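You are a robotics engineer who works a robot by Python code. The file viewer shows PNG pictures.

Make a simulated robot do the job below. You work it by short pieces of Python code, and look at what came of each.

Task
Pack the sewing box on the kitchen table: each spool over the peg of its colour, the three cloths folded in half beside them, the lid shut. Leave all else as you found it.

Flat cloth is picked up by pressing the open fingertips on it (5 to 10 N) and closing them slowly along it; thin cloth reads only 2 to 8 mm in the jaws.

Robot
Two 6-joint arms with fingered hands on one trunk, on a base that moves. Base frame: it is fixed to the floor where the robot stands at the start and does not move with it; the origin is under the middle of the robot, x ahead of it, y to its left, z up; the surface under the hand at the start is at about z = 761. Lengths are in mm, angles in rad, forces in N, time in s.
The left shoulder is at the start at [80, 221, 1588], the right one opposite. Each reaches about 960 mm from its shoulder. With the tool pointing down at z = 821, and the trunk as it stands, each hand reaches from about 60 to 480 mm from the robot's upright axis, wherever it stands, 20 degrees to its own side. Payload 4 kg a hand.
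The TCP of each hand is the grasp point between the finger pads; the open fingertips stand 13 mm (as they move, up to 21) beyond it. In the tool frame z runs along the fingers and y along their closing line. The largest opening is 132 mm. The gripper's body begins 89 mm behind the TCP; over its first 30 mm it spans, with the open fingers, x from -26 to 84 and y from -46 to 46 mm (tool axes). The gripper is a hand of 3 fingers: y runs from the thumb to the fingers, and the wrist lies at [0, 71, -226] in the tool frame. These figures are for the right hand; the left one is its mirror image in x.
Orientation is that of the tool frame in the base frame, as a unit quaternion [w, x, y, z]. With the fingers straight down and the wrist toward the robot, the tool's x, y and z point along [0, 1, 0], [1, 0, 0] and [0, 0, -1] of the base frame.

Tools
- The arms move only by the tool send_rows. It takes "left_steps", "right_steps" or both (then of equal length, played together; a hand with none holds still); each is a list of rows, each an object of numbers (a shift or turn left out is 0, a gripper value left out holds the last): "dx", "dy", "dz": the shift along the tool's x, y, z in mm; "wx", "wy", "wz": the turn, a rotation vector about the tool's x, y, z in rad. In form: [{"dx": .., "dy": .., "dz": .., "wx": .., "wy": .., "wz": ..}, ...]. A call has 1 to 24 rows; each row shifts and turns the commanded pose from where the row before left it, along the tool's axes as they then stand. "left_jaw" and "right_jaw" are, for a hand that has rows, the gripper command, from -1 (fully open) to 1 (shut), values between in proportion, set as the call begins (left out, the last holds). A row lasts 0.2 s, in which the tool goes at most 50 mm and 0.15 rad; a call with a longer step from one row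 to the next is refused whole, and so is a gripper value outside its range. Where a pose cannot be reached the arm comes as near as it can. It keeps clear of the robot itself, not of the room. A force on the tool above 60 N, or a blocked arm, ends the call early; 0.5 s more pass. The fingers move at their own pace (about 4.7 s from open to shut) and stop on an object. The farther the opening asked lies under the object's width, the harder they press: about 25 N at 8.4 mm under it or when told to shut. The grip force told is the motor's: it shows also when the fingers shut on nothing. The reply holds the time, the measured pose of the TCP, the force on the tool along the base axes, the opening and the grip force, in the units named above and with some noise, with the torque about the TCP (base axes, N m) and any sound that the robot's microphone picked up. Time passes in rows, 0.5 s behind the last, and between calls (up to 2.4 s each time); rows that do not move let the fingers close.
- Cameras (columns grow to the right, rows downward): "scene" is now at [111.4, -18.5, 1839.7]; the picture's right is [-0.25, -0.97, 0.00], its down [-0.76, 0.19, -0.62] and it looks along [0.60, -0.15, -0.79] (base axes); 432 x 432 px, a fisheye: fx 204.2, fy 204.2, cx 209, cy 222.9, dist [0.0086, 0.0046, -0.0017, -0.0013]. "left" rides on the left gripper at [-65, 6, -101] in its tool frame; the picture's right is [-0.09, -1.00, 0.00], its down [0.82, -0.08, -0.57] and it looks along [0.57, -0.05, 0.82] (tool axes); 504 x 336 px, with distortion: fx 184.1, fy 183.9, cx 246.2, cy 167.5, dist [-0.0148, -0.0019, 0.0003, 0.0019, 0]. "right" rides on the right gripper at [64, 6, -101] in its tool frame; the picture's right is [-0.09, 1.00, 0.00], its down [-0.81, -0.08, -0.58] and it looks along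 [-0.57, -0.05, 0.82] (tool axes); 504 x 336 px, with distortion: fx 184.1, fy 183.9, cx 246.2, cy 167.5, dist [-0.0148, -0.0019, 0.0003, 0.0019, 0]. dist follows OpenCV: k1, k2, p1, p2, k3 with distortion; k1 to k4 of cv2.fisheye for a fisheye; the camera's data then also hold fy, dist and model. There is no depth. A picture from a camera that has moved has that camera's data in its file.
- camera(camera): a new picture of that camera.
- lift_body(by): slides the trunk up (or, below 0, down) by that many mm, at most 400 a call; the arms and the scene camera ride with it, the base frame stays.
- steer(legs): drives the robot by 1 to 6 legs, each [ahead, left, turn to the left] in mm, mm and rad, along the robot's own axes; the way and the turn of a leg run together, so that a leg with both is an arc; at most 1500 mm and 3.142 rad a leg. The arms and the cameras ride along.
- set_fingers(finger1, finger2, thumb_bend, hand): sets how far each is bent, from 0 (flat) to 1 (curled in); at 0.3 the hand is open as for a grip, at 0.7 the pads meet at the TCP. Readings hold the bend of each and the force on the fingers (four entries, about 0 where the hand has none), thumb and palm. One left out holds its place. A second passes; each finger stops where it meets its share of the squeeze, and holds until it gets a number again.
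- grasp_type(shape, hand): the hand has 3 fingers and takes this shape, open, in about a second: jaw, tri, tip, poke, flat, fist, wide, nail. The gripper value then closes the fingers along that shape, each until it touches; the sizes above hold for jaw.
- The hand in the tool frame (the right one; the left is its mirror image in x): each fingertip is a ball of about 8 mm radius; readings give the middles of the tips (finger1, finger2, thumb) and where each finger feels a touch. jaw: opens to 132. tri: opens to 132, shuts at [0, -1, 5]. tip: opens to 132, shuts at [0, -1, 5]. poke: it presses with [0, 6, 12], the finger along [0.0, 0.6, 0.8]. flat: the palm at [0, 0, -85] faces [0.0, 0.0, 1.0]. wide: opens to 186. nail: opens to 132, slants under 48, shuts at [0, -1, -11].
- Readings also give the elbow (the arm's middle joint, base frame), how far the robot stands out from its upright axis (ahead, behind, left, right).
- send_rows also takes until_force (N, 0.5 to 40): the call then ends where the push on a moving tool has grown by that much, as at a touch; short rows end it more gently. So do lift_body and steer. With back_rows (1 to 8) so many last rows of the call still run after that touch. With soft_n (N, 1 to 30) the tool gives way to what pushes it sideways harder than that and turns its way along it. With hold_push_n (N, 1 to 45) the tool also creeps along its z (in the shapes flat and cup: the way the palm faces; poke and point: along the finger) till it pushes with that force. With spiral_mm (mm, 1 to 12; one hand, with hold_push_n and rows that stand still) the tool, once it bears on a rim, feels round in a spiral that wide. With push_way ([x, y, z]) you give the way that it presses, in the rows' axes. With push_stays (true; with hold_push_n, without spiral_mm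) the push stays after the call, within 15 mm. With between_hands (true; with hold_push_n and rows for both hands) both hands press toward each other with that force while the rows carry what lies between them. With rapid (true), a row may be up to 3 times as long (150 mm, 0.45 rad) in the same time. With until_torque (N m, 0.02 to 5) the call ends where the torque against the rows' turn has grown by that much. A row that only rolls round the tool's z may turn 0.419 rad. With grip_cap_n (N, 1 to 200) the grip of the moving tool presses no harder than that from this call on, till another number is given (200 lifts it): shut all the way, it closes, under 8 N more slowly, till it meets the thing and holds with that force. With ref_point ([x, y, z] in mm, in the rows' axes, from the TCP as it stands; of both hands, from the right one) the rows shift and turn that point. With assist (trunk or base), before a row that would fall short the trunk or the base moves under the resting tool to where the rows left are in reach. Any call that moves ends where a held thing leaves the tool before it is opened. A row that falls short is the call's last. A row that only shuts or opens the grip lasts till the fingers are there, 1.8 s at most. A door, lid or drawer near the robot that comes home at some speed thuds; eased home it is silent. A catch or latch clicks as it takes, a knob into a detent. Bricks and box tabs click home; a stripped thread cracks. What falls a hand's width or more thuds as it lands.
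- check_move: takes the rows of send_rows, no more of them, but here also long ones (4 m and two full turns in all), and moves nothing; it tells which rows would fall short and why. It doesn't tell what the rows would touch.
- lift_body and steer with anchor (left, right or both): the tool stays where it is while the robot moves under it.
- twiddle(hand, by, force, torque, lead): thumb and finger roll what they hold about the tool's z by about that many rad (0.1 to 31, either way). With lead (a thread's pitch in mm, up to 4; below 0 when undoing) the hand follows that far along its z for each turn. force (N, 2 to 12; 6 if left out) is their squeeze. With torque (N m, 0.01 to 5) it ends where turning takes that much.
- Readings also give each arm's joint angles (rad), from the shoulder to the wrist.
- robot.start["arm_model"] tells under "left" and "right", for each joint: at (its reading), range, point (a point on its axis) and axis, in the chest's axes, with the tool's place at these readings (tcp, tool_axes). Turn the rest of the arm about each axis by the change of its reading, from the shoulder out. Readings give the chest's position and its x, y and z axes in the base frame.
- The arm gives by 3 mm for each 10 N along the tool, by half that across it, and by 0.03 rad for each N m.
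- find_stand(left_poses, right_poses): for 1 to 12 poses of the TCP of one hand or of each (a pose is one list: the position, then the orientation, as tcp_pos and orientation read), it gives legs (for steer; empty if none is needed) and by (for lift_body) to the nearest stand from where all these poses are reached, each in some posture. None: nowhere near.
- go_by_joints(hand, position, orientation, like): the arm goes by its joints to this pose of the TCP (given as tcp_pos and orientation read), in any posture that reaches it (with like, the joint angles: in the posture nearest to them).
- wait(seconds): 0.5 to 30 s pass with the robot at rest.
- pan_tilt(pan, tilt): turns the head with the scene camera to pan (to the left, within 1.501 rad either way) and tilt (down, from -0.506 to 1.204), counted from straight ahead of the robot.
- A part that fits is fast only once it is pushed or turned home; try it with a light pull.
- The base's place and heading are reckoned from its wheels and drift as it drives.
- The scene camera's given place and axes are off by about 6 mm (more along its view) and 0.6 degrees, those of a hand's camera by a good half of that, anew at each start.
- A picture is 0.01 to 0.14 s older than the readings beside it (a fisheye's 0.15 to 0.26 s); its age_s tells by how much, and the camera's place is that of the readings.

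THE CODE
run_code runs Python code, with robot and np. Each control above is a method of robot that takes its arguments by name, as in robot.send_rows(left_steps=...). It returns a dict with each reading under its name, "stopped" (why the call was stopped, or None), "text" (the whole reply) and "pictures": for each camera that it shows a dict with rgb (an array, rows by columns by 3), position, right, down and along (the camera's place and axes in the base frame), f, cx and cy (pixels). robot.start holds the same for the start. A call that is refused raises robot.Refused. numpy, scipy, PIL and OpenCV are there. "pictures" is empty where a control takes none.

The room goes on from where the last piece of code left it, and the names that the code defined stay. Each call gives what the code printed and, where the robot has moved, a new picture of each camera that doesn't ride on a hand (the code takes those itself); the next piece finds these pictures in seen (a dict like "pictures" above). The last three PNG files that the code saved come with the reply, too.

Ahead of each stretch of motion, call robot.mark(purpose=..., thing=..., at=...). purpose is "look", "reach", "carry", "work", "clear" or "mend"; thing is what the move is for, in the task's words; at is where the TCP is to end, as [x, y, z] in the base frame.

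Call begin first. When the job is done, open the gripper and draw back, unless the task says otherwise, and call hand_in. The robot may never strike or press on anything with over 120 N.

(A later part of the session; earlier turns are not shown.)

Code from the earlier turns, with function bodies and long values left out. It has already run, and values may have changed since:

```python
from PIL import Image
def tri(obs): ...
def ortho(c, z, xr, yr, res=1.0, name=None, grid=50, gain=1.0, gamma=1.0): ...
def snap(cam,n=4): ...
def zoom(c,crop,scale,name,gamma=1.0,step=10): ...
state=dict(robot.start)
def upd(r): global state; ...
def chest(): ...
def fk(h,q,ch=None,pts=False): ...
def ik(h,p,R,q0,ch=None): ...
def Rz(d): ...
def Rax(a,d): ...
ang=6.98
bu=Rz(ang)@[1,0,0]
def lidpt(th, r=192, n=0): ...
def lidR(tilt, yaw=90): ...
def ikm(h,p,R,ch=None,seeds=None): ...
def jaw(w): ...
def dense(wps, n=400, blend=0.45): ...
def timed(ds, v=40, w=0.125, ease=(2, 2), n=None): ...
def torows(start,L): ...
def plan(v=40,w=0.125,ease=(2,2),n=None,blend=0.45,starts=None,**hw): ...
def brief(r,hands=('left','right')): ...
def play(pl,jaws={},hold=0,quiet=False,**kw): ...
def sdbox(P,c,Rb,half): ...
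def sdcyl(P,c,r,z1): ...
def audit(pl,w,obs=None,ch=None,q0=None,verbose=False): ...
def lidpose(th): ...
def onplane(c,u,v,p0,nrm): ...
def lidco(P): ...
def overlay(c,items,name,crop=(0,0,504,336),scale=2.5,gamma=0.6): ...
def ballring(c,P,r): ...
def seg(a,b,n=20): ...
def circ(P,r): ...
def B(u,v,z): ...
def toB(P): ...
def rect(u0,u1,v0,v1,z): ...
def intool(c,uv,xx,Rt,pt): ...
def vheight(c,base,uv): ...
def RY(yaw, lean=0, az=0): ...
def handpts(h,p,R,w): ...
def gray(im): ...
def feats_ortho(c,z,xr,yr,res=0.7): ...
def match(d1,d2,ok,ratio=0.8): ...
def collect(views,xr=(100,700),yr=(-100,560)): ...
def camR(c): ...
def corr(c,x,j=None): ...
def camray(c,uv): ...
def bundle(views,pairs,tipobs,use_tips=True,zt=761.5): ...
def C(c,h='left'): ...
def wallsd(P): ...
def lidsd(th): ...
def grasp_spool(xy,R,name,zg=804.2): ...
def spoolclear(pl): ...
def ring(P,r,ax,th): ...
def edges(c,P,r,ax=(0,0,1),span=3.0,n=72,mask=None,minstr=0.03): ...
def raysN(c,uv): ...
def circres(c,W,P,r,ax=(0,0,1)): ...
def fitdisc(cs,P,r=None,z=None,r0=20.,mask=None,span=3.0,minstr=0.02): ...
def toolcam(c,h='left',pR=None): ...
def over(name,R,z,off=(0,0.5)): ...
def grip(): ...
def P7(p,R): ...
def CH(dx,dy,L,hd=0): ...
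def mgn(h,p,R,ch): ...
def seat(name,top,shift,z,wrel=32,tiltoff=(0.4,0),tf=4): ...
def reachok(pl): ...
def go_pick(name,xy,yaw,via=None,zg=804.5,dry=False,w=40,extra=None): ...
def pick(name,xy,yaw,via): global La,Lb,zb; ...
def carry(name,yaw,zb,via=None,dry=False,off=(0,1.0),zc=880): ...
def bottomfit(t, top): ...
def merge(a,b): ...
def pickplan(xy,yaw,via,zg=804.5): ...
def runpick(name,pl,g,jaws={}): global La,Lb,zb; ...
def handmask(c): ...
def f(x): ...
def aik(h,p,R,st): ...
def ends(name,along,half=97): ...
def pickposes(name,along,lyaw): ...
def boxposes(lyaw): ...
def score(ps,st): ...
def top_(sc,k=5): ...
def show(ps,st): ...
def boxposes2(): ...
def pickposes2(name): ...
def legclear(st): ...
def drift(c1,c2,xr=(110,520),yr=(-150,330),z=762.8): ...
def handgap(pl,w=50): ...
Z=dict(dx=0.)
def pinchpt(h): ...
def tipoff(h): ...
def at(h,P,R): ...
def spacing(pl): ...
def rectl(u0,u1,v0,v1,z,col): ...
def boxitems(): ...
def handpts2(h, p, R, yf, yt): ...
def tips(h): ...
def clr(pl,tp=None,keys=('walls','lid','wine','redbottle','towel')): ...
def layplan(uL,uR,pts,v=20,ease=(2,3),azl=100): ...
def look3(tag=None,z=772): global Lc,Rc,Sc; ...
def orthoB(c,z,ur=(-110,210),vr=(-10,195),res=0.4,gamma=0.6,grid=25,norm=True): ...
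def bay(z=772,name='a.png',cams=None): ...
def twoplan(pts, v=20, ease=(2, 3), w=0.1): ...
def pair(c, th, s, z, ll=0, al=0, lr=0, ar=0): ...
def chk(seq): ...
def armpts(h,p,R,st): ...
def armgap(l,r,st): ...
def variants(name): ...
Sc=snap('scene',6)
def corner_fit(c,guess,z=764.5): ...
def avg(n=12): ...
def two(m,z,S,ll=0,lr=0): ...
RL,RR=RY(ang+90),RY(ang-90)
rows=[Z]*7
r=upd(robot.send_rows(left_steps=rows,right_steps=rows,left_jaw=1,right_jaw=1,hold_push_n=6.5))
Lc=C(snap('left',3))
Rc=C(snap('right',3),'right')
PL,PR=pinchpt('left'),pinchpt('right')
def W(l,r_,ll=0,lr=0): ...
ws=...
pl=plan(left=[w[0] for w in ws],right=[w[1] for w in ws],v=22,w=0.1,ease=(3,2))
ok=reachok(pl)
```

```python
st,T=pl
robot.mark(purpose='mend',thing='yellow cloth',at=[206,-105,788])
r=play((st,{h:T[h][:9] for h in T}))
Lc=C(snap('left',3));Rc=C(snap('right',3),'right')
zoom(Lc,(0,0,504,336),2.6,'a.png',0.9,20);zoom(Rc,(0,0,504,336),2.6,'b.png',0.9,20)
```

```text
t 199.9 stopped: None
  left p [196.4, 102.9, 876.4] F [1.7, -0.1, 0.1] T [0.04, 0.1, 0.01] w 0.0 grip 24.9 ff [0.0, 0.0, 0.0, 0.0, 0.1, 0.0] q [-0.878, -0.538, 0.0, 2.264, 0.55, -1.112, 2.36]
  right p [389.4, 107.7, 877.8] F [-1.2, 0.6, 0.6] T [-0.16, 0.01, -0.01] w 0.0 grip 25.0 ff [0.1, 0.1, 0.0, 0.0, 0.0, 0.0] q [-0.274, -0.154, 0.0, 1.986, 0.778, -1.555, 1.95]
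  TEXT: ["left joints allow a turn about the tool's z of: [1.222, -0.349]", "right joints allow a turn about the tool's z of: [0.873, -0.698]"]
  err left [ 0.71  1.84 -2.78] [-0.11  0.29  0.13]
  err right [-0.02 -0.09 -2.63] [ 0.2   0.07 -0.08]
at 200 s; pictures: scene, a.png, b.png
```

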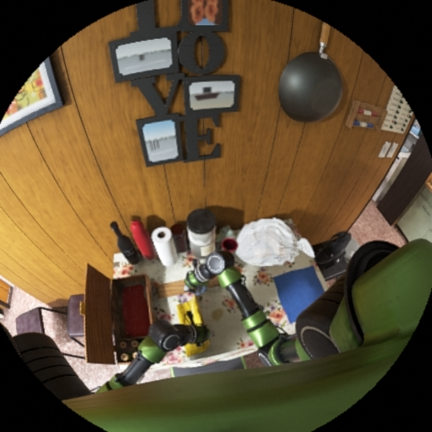

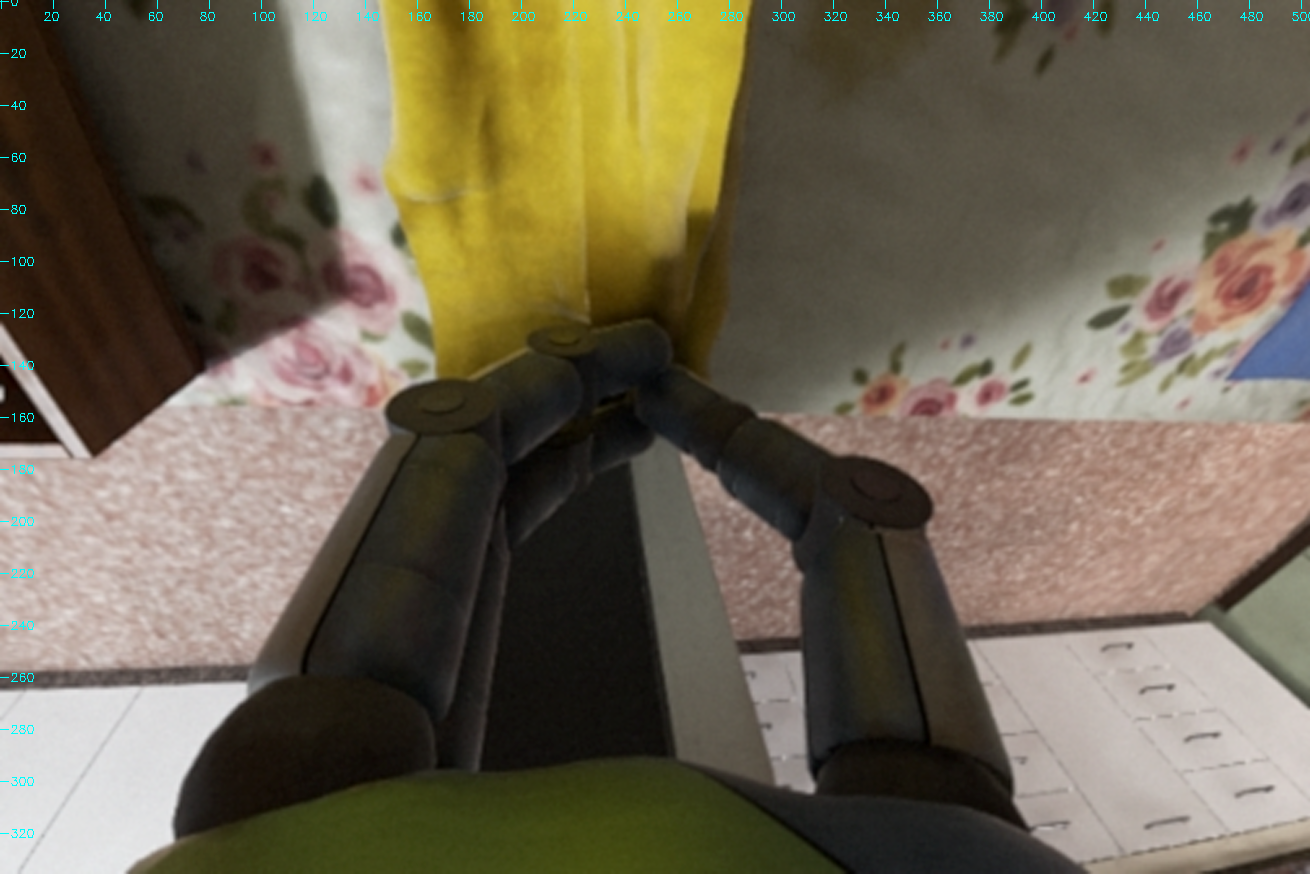

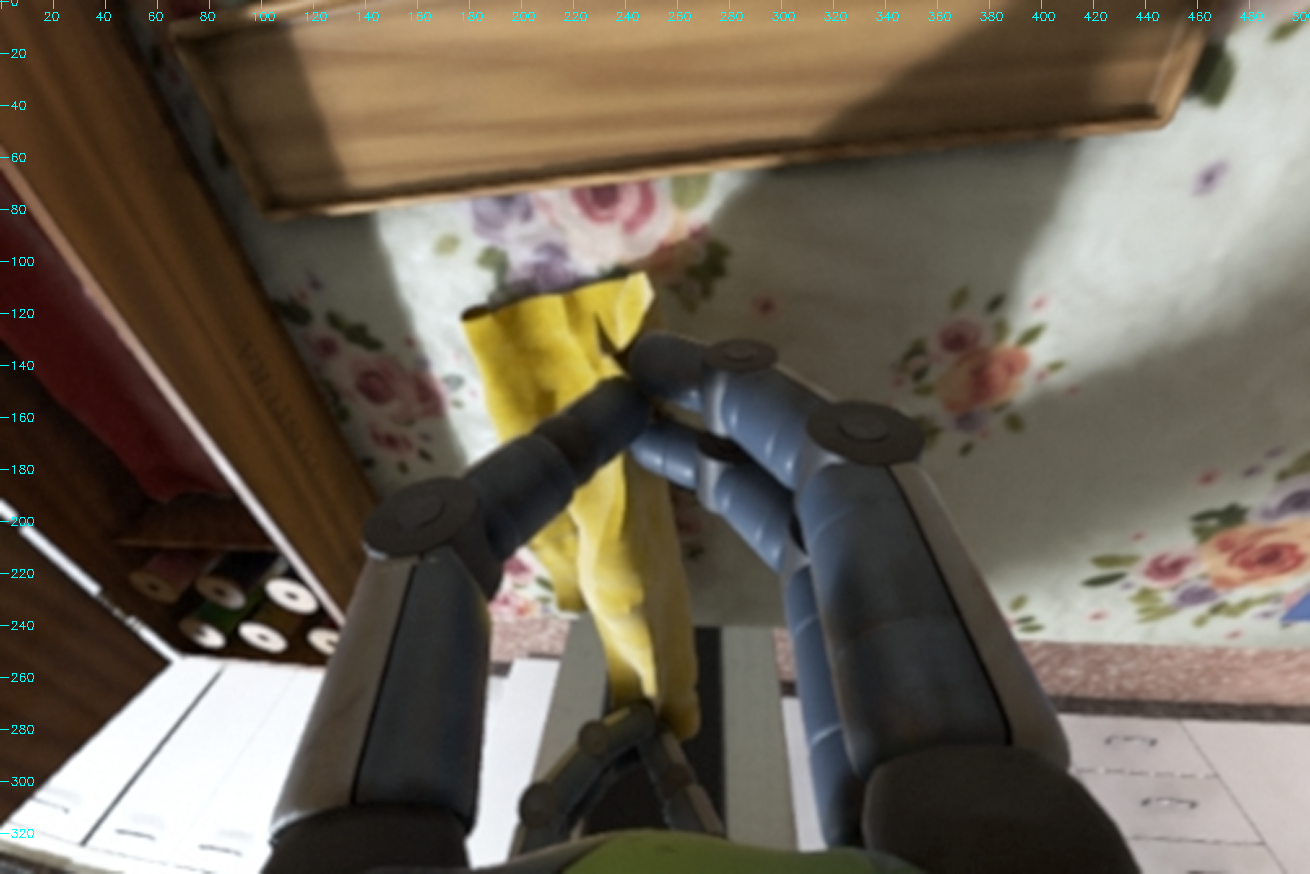

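```python
OFF={h:tipoff(h) for h in ('left','right')}
ws=[W((199,20,858),(388,34,858),12,8),W((203,-58,800),(391,-42,800),20,11),W((207,-118,786),(395,-100,786),26,12)]
pl=plan(left=[w[0] for w in ws],right=[w[1] for w in ws],v=22,w=0.1,ease=(1,2))
ok=reachok(pl);print(ok,len(pl[1]['left']),spacing(pl));clr(pl,None,keys=('table','walls','bag'))
print([round(armgap(l,r_,(-3,98,7.3,170))) for l,r_ in zip(pl[1]['left'],pl[1]['right'])])
```

```text
True 13 [192, 191, 191, 190, 190, 189, 189, 189, 189, 189, 189, 189, 189]
left clear [100, 96, 92, 85, 77, 66, 53, 42, 31, 23, 18, 15, 13]
right clear [101, 97, 93, 87, 78, 67, 55, 43, 33, 25, 20, 7, 1]
[74, 74, 74, 74, 72, 68, 66, 64, 63, 59, 55, 53, 52]
at 200 s; pictures: scene
```

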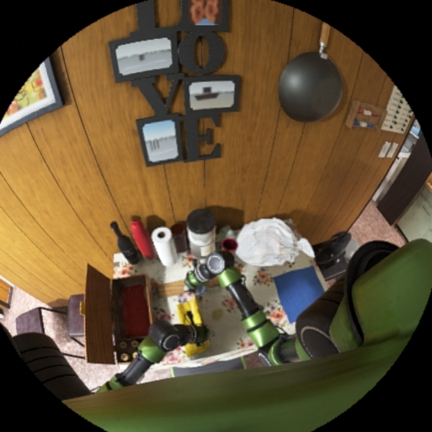

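```python
ws=[W((199,20,858),(388,34,858),11,7),W((203,-55,800),(391,-39,800),17,9),W((206,-110,786),(394,-92,786),21,9)]
pl=plan(left=[w[0] for w in ws],right=[w[1] for w in ws],v=22,w=0.1,ease=(1,2))
ok=reachok(pl);print(ok)
if ok:
    r=play(pl)
    look3()
    Image.fromarray(np.hstack([ortho(c,765,(110,460),(-150,210),0.7,gamma=0.9,grid=25) for c in (Lc,Rc,Sc)])).save('c.png')
```

```text
True
t 203.6 stopped: None
  left p [205.0, -107.3, 788.0] F [1.1, -0.5, 0.0] T [0.06, 0.14, 0.01] w 0.0 grip 24.4 ff [0.1, 0.1, 0.0, 0.1, 0.0, 0.0] q [-1.25, -0.155, 0.0, 1.637, 0.609, -0.515, 2.436]
  right p [394.8, -93.6, 790.8] F [-0.9, 0.8, 0.1] T [-0.14, -0.07, -0.04] w 0.0 grip 24.6 ff [0.1, 0.1, 0.1, 0.1, 0.0, 0.0] q [0.394, -0.18, 0.0, 1.749, 0.81, -1.861, 1.297]
  TEXT: ["left joints allow a turn about the tool's z of: [2.269, -0.175]", "right joints allow a turn about the tool's z of: [1.571, -0.175]"]
  err left [-0.55 -0.94 -0.45] [-0.26  0.2  -0.14]
  err right [ 0.69 -0.68  0.24] [-0.25 -0.24  0.25]
at 204 s; pictures: scene, a.png, b.png, c.png
```

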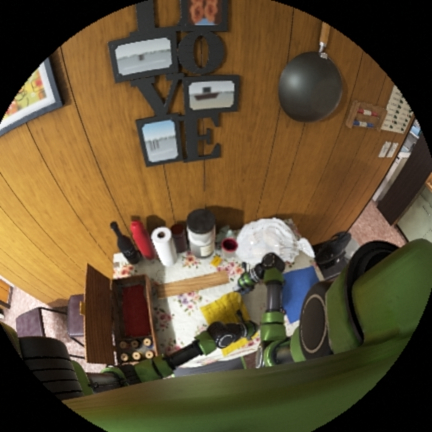

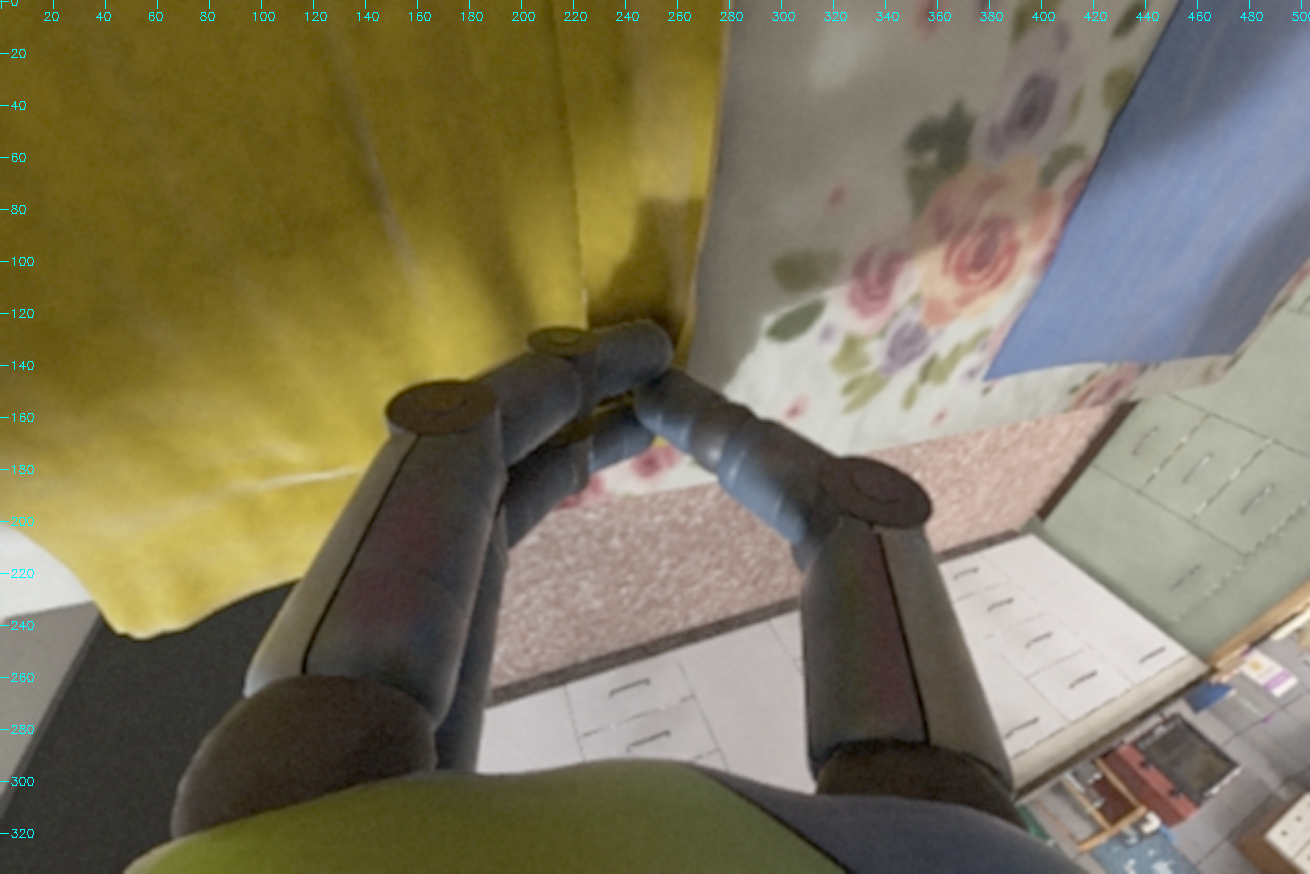

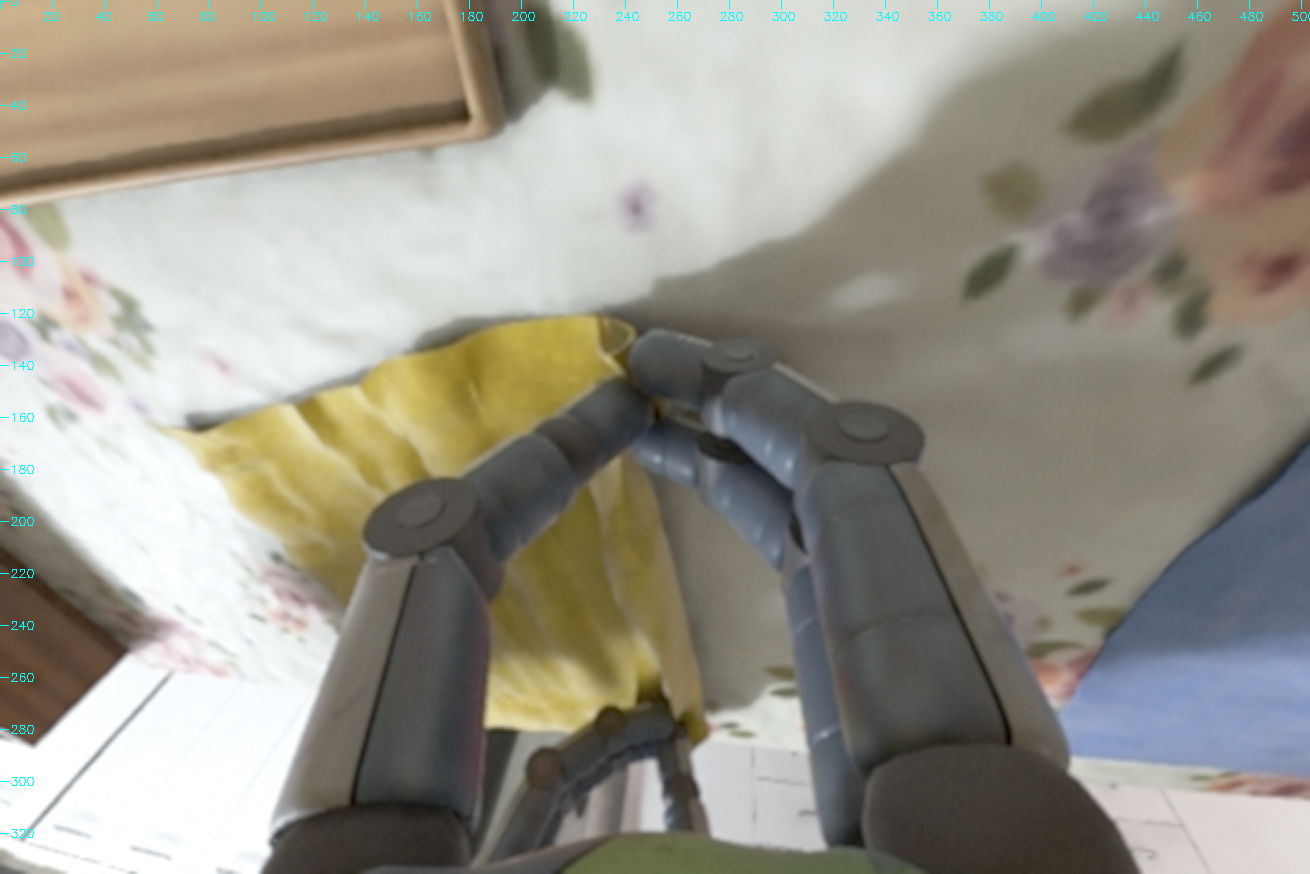

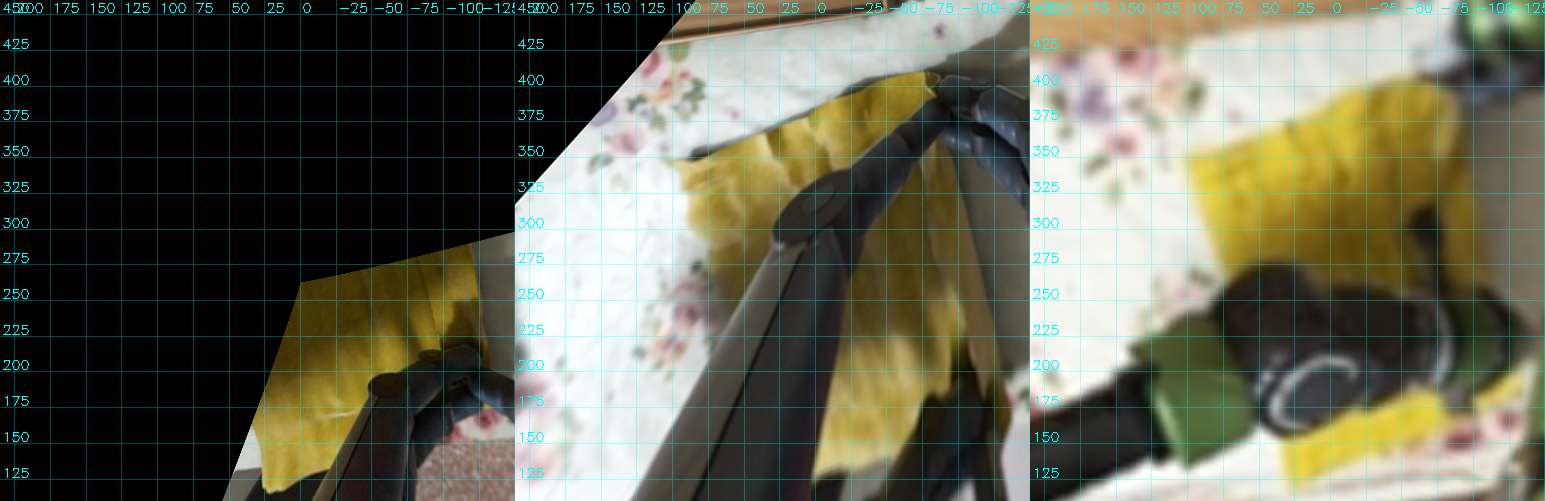

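```python
Sc=snap('scene',12)
zoom(Sc,(190,280,280,365),11,'a.png',0.9,10)
zoom(Lc,(0,0,300,270),4.2,'b.png',0.55,20)
zoom(Rc,(50,100,300,300),5,'c.png',0.9,20)
```

```text
at 204 s; pictures: a.png, b.png, c.png
```

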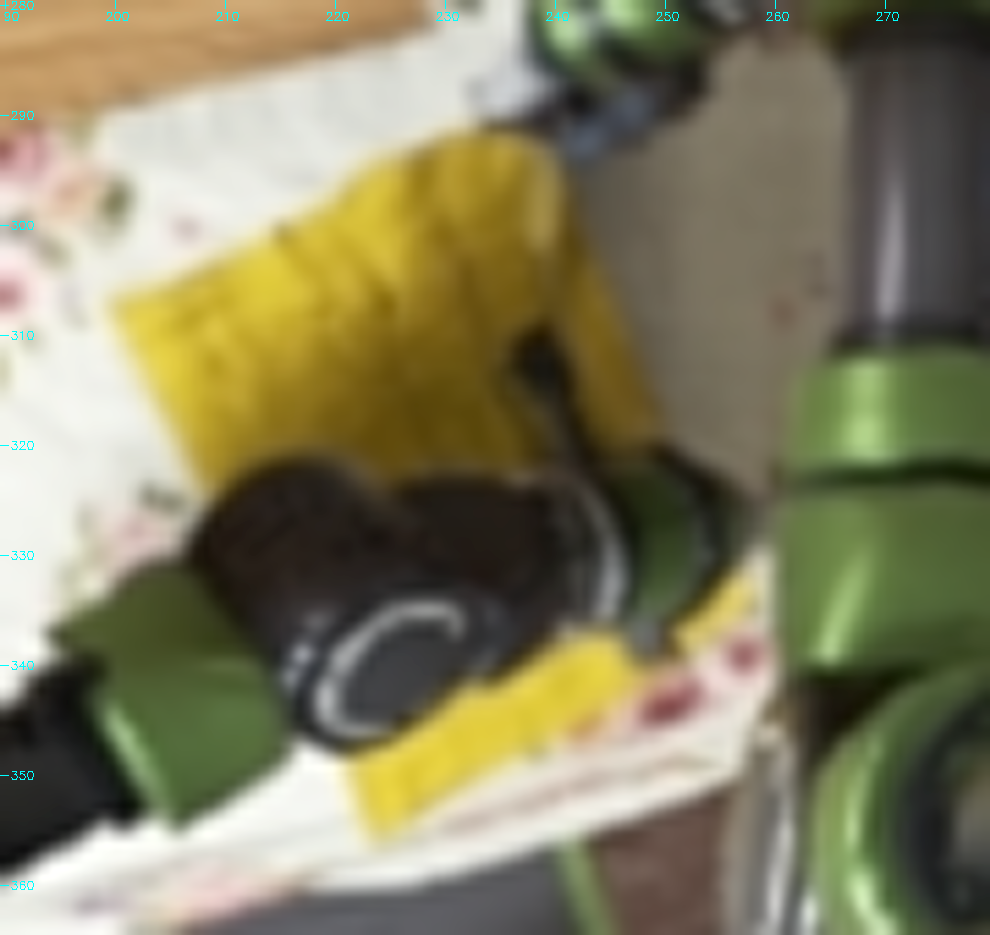

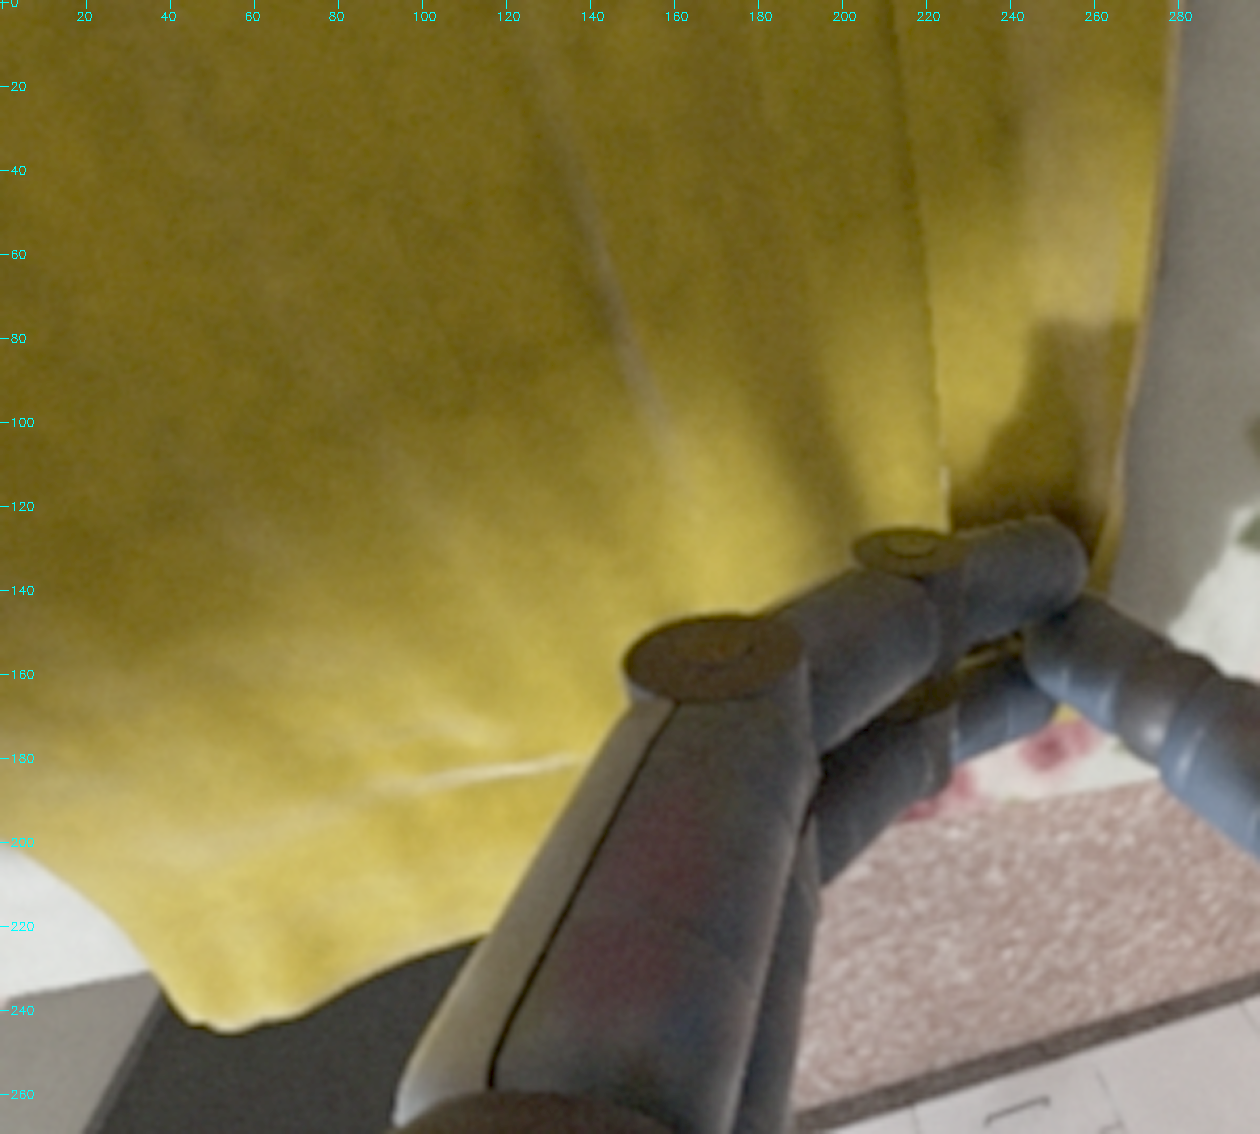

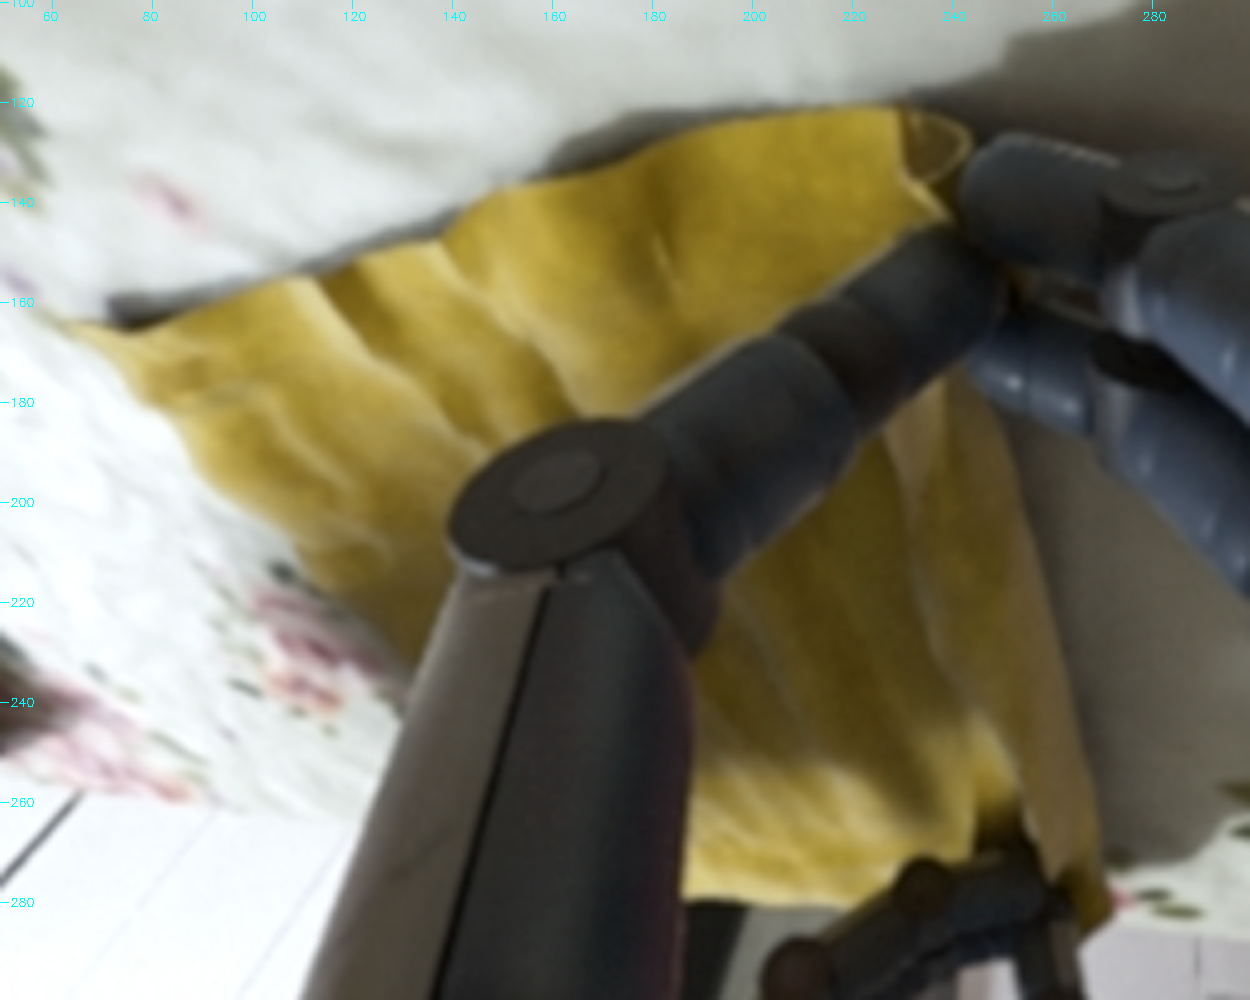

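```python
print(tri([(Lc,50,244),(Sc,223.5,356)]),tri([(Rc,61,163),(Sc,199.5,307)]))
OFF={h:tipoff(h) for h in ('left','right')}
def W2(x,y,z,ll,lr,S=189,al=None,ar=None):
    l=np.array([x,y,z],float)
    return at('left',l,RY(ang+90,ll,ang-90 if al is None else al)),at('right',l+bu*S,RY(ang-90,lr,ang+90 if ar is None else ar))
S0=(-3,98,7.3,170)
for y in (-60,-20):
  for ll,al in ((0,0),(20,-83),(35,-83),(50,-83),(25,-45),(40,-45),(25,7)):
    l,_=W2(215,y,1005,ll,0,al=al);print('L',y,ll,al,round(float(aik('left',*l,S0)[0]),2),ikm('left',*l)[0].round(2))
  for lr,ar in ((0,0),(20,97),(35,97),(50,97),(20,50),(35,50),(20,7),(35,7)):
    _,r_=W2(215,y,1005,0,lr,ar=ar);print('R',y,lr,ar,round(float(aik('right',*r_,S0)[0]),2),ikm('right',*r_)[0].round(2))
```

```text
(array([117.22,  26.27, 764.35]), [array([-3.5, -0.6]), array([0.5, 0.2])]) (array([349.79, 101.48, 765.33]), [array([-0.8, -0.4]), array([0.1, 0.1])])
L -60 0 0 0.12 [-1.23  0.06  0.    2.2   0.22 -1.59  2.88]
L -60 20 -83 0.25 [-1.14 -0.18  0.    2.32  0.41 -1.17  2.74]
L -60 35 -83 0.51 [-1.06 -0.34  0.    2.31  0.7  -0.83  2.48]
L -60 50 -83 0.36 [-0.99 -0.45  0.    2.22  1.28 -0.62  1.93]
L -60 25 -45 0.2 [-1.33 -0.23  0.    2.35  0.05 -1.04  2.8 ]
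L -60 40 -45 0.15 [-1.41 -0.39  0.    2.33 -0.13 -0.63  2.85]
L -60 25 7 0.16 [-1.51 -0.02  0.    2.22 -0.29 -1.44  2.84]
R -60 0 0 -0.15 [ 0.08 -0.12  0.    2.36  0.81 -2.01  1.97]
R -60 20 97 -0.11 [ 0.32 -0.11  0.    2.24  1.21 -2.01  1.95]
R -60 35 97 -0.09 [ 0.44 -0.1   0.    2.1   1.48 -2.01  1.93]
R -60 50 97 -0.09 [ 0.52 -0.09  0.    1.94  1.71 -2.01  1.9 ]
R -60 20 50 0.02 [ 0.32 -0.21  0.    2.38  1.09 -1.97  1.73]
R -60 35 50 0.09 [ 0.49 -0.31  0.    2.34  1.29 -1.91  1.47]
R -60 20 7 0.13 [ 0.13 -0.28  0.    2.49  0.78 -1.87  1.68]
R -60 35 7 0.25 [ 0.17 -0.49  0.    2.54  0.79 -1.57  1.37]
L -20 0 0 0.16 [-1.17 -0.03  0.    2.3   0.26 -1.61  2.84]
L -20 20 -83 0.33 [-1.05 -0.27  0.    2.4   0.49 -1.19  2.67]
L -20 35 -83 0.63 [-0.94 -0.43  0.    2.37  0.83 -0.88  2.35]
L -20 50 -83 0.49 [-0.85 -0.53  0.    2.27  1.39 -0.74  1.82]
L -20 25 -45 0.26 [-1.27 -0.34  0.    2.43  0.11 -1.02  2.73]
L -20 40 -45 0.24 [-1.35 -0.51  0.    2.4  -0.03 -0.58  2.75]
L -20 25 7 0.18 [-1.48 -0.13  0.    2.33 -0.27 -1.44  2.82]
R -20 0 0 -0.08 [-0.03 -0.07  0.    2.33  0.8  -2.01  2.07]
R -20 20 97 -0.01 [ 0.21 -0.07  0.    2.22  1.21 -2.01  2.02]
R -20 35 97 0.01 [ 0.34 -0.09  0.    2.1   1.46 -1.98  1.95]
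R -20 50 97 0.01 [ 0.43 -0.09  0.    1.94  1.69 -1.98  1.88]
R -20 20 50 0.13 [ 0.17 -0.22  0.    2.39  1.03 -1.86  1.79]
R -20 35 50 0.23 [ 0.33 -0.35  0.    2.36  1.23 -1.77  1.51]
R -20 20 7 0.22 [-0.04 -0.27  0.    2.48  0.7  -1.77  1.79]
R -20 35 7 0.55 [-0.05 -0.48  0.    2.54  0.67 -1.44  1.53]
at 204 s; pictures: none, as the robot has not moved
```

```python
ws=[W2(208,-72,860,18,12,ar=70),W2(209,-28,965,15,20,ar=35),W2(208,-18,1012,14,24,ar=28)]
pl=plan(left=[w[0] for w in ws],right=[w[1] for w in ws],v=26,w=0.1,ease=(2,3))
ok=reachok(pl);print(ok,len(pl[1]['left']),spacing(pl));clr(pl,None,keys=('table','walls','bag','jar','towel'))
print([round(armgap(l,r_,S0)) for l,r_ in zip(pl[1]['left'],pl[1]['right'])])
if ok:
    robot.mark(purpose='mend',thing='yellow cloth',at=[182,200,786])
    r=play(pl)
    look3();Sc=snap('scene',10);zoom(Sc,(180,270,290,385),9,'c.png',0.9,10)
```

```text
True 13 [190, 190, 190, 189, 189, 189, 189, 189, 189, 189, 189, 189, 189]
left clear [20, 34, 54, 75, 96, 118, 139, 161, 183, 206, 223, 234, 240]
right clear [18, 28, 47, 58, 65, 78, 94, 113, 131, 149, 163, 173, 178]
[45, 40, 35, 31, 29, 30, 33, 38, 42, 38, 34, 31, 30]
t 206.8 stopped: None
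  left p [207.0, -15.2, 1015.1] F [2.5, -0.7, 0.2] T [0.17, 0.16, 0.01] w 0.0 grip 25.1 ff [0.0, 0.0, 0.1, 0.0, 0.1, 0.0] q [-1.124, -0.195, 0.0, 2.412, 0.365, -1.346, 2.779]
  right p [394.5, 3.7, 1017.5] F [-2.9, 0.0, -0.2] T [0.01, -0.18, -0.13] w 0.0 grip 25.5 ff [0.1, 0.0, 0.0, 0.0, 0.0, 0.0] q [0.103, -0.326, 0.0, 2.501, 0.902, -1.758, 1.702]
  TEXT: ["left joints allow a turn about the tool's z of: [1.222, -0.175]", "right joints allow a turn about the tool's z of: [0.698, -0.349]"]
  err left [-0.59 -0.52  0.22] [0.41 0.08 0.06]
  err right [ 0.54 -0.18  1.28] [0.05 0.26 0.08]
at 210 s; pictures: scene, a.png, b.png, c.png
```

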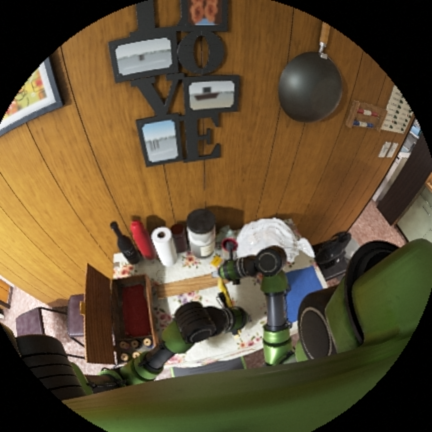

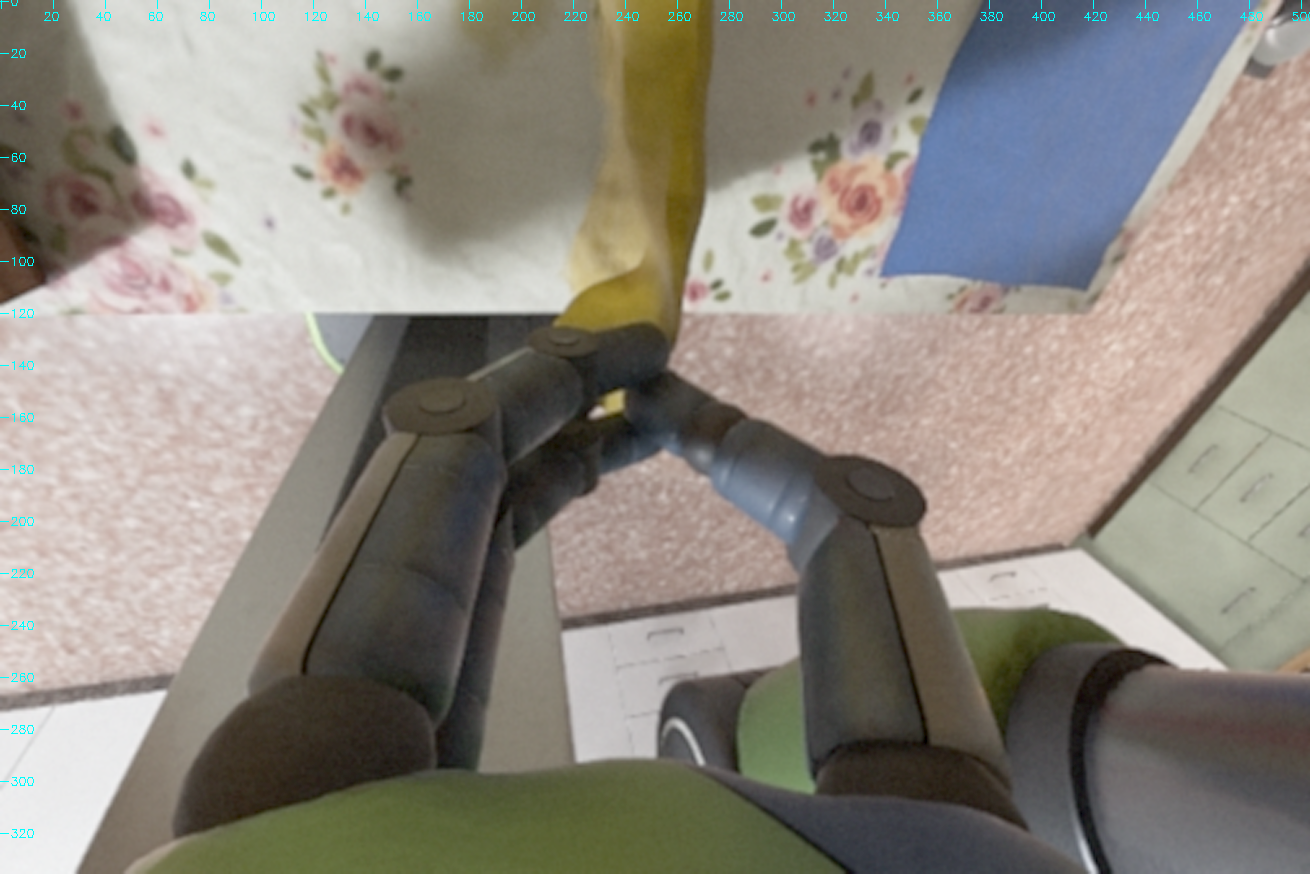

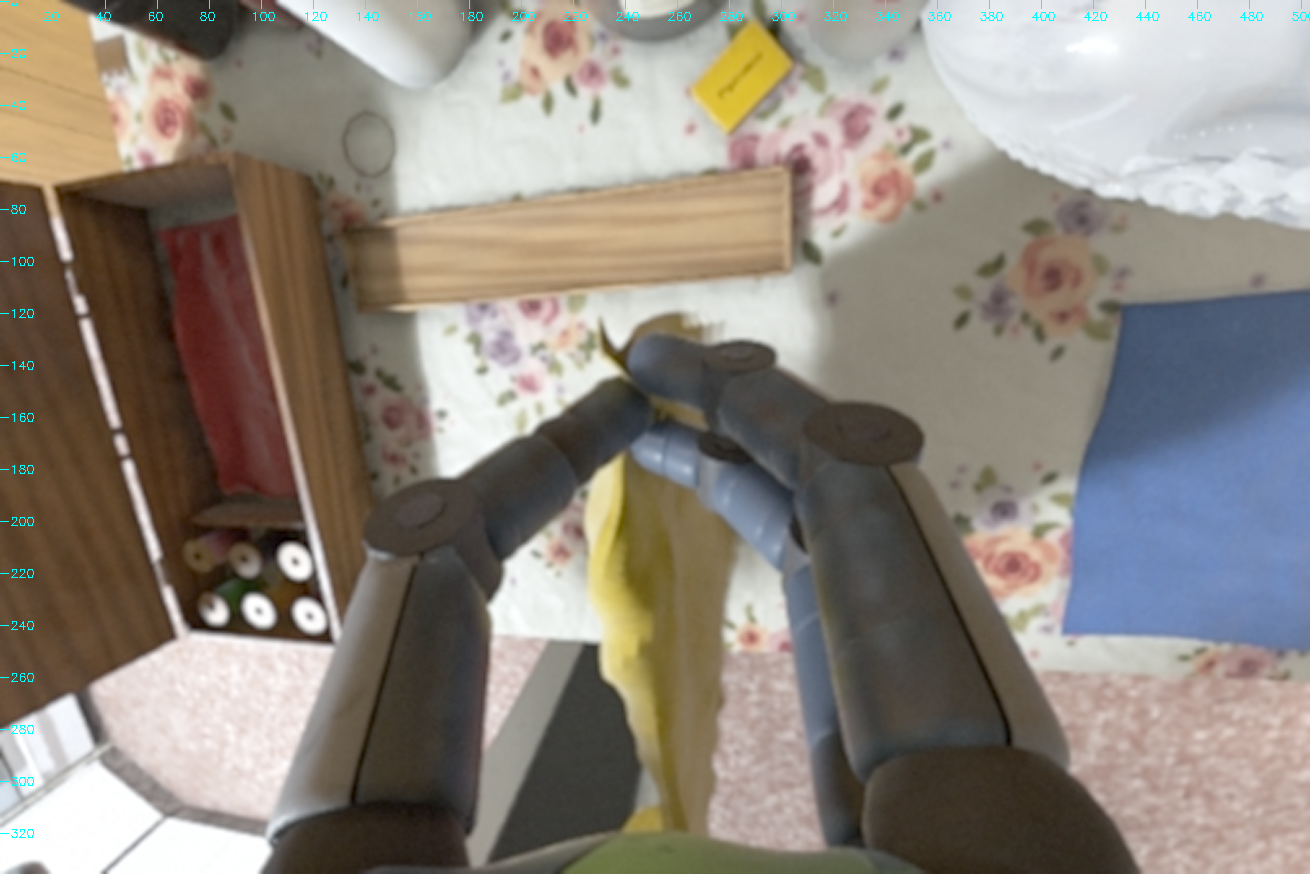

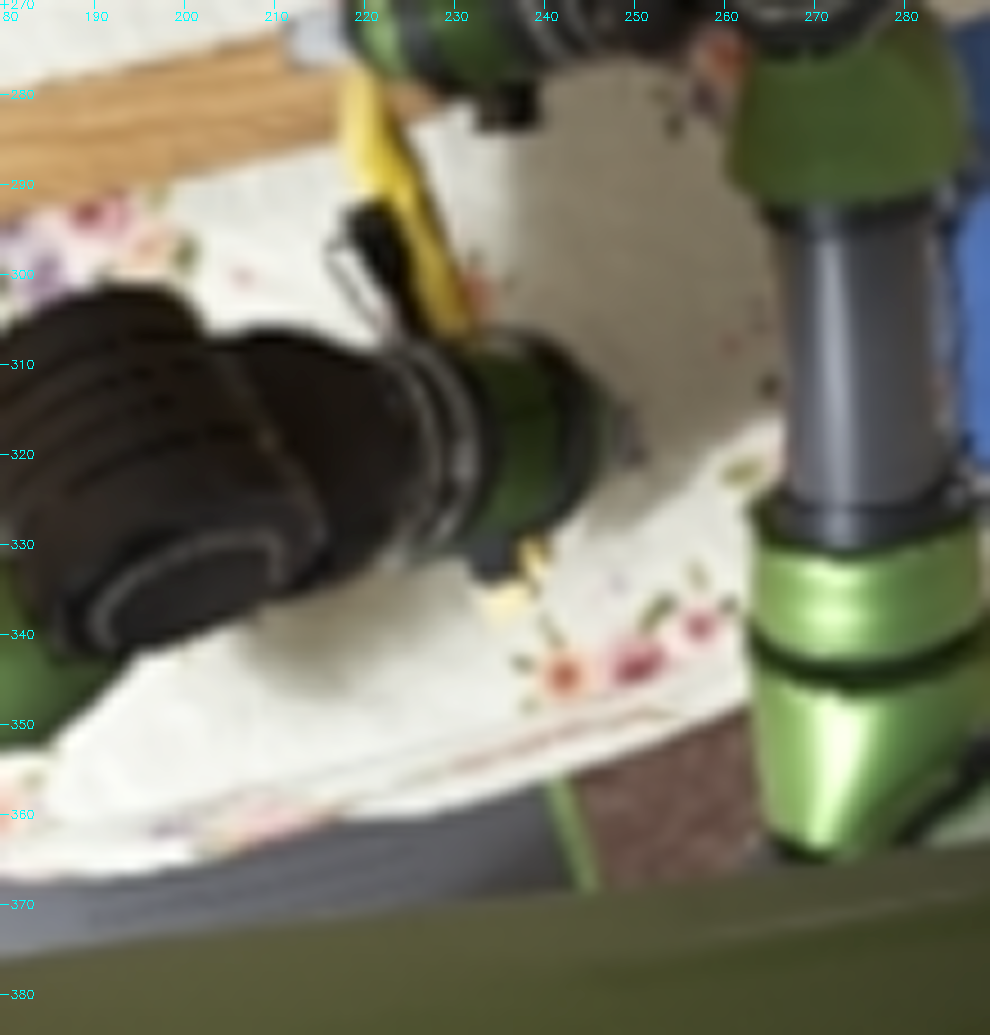

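```python
OFF={h:tipoff(h) for h in ('left','right')}
ws=[W2(208,-18,992,13,22,S=186,ar=28),W2(197,75,895,6,8,S=187,ar=35),W2(186,168,803,0,0,S=188),W2(182,198,783,0,0,S=188)]
pl=plan(left=[w[0] for w in ws],right=[w[1] for w in ws],v=22,w=0.1,ease=(2,3))
ok=reachok(pl);print(ok,len(pl[1]['left']),spacing(pl));clr(pl,None,keys=('walls','bag','jar','towel'))
if ok:
    r=play(pl)
    look3()
    Image.fromarray(np.hstack([ortho(c,765,(110,460),(-70,290),0.7,gamma=0.9,grid=25) for c in (Lc,Rc,Sc)])).save('c.png')
```

```text
True 18 [189, 187, 186, 186, 186, 187, 187, 187, 187, 187, 187, 188, 188, 188, 188, 188, 188, 188]
left clear [288, 285, 287, 278, 259, 239, 220, 201, 182, 162, 143, 124, 106, 87, 69, 55, 45, 41]
right clear [174, 168, 168, 171, 174, 171, 164, 159, 158, 159, 148, 127, 107, 87, 67, 52, 43, 38]
t 215.4 stopped: None
  left p [182.8, 199.1, 784.5] F [0.1, -1.2, 0.9] T [0.21, 0.0, 0.03] w 0.0 grip 24.4 ff [0.0, 0.1, 0.0, 0.1, 0.0, 0.1] q [-0.548, -0.653, 0.0, 2.079, 0.661, -1.115, 1.909]
  right p [369.7, 220.7, 786.9] F [0.4, 0.3, 0.1] T [-0.07, 0.08, 0.01] w 0.0 grip 24.7 ff [0.0, 0.0, 0.0, 0.0, 0.0, 0.0] q [-0.644, -0.009, 0.0, 1.602, 0.585, -1.187, 2.112]
  TEXT: ["left joints allow a turn about the tool's z of: [1.396, -0.524]", "right joints allow a turn about the tool's z of: [0.698, -1.396]"]
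  err left [ 1.   -0.51 -0.85] [-0.23 -0.01 -0.1 ]
  err right [ 1.06  0.15 -0.6 ] [ 0.12 -0.11 -0.33]
at 216 s; pictures: scene, a.png, b.png, c.png
```

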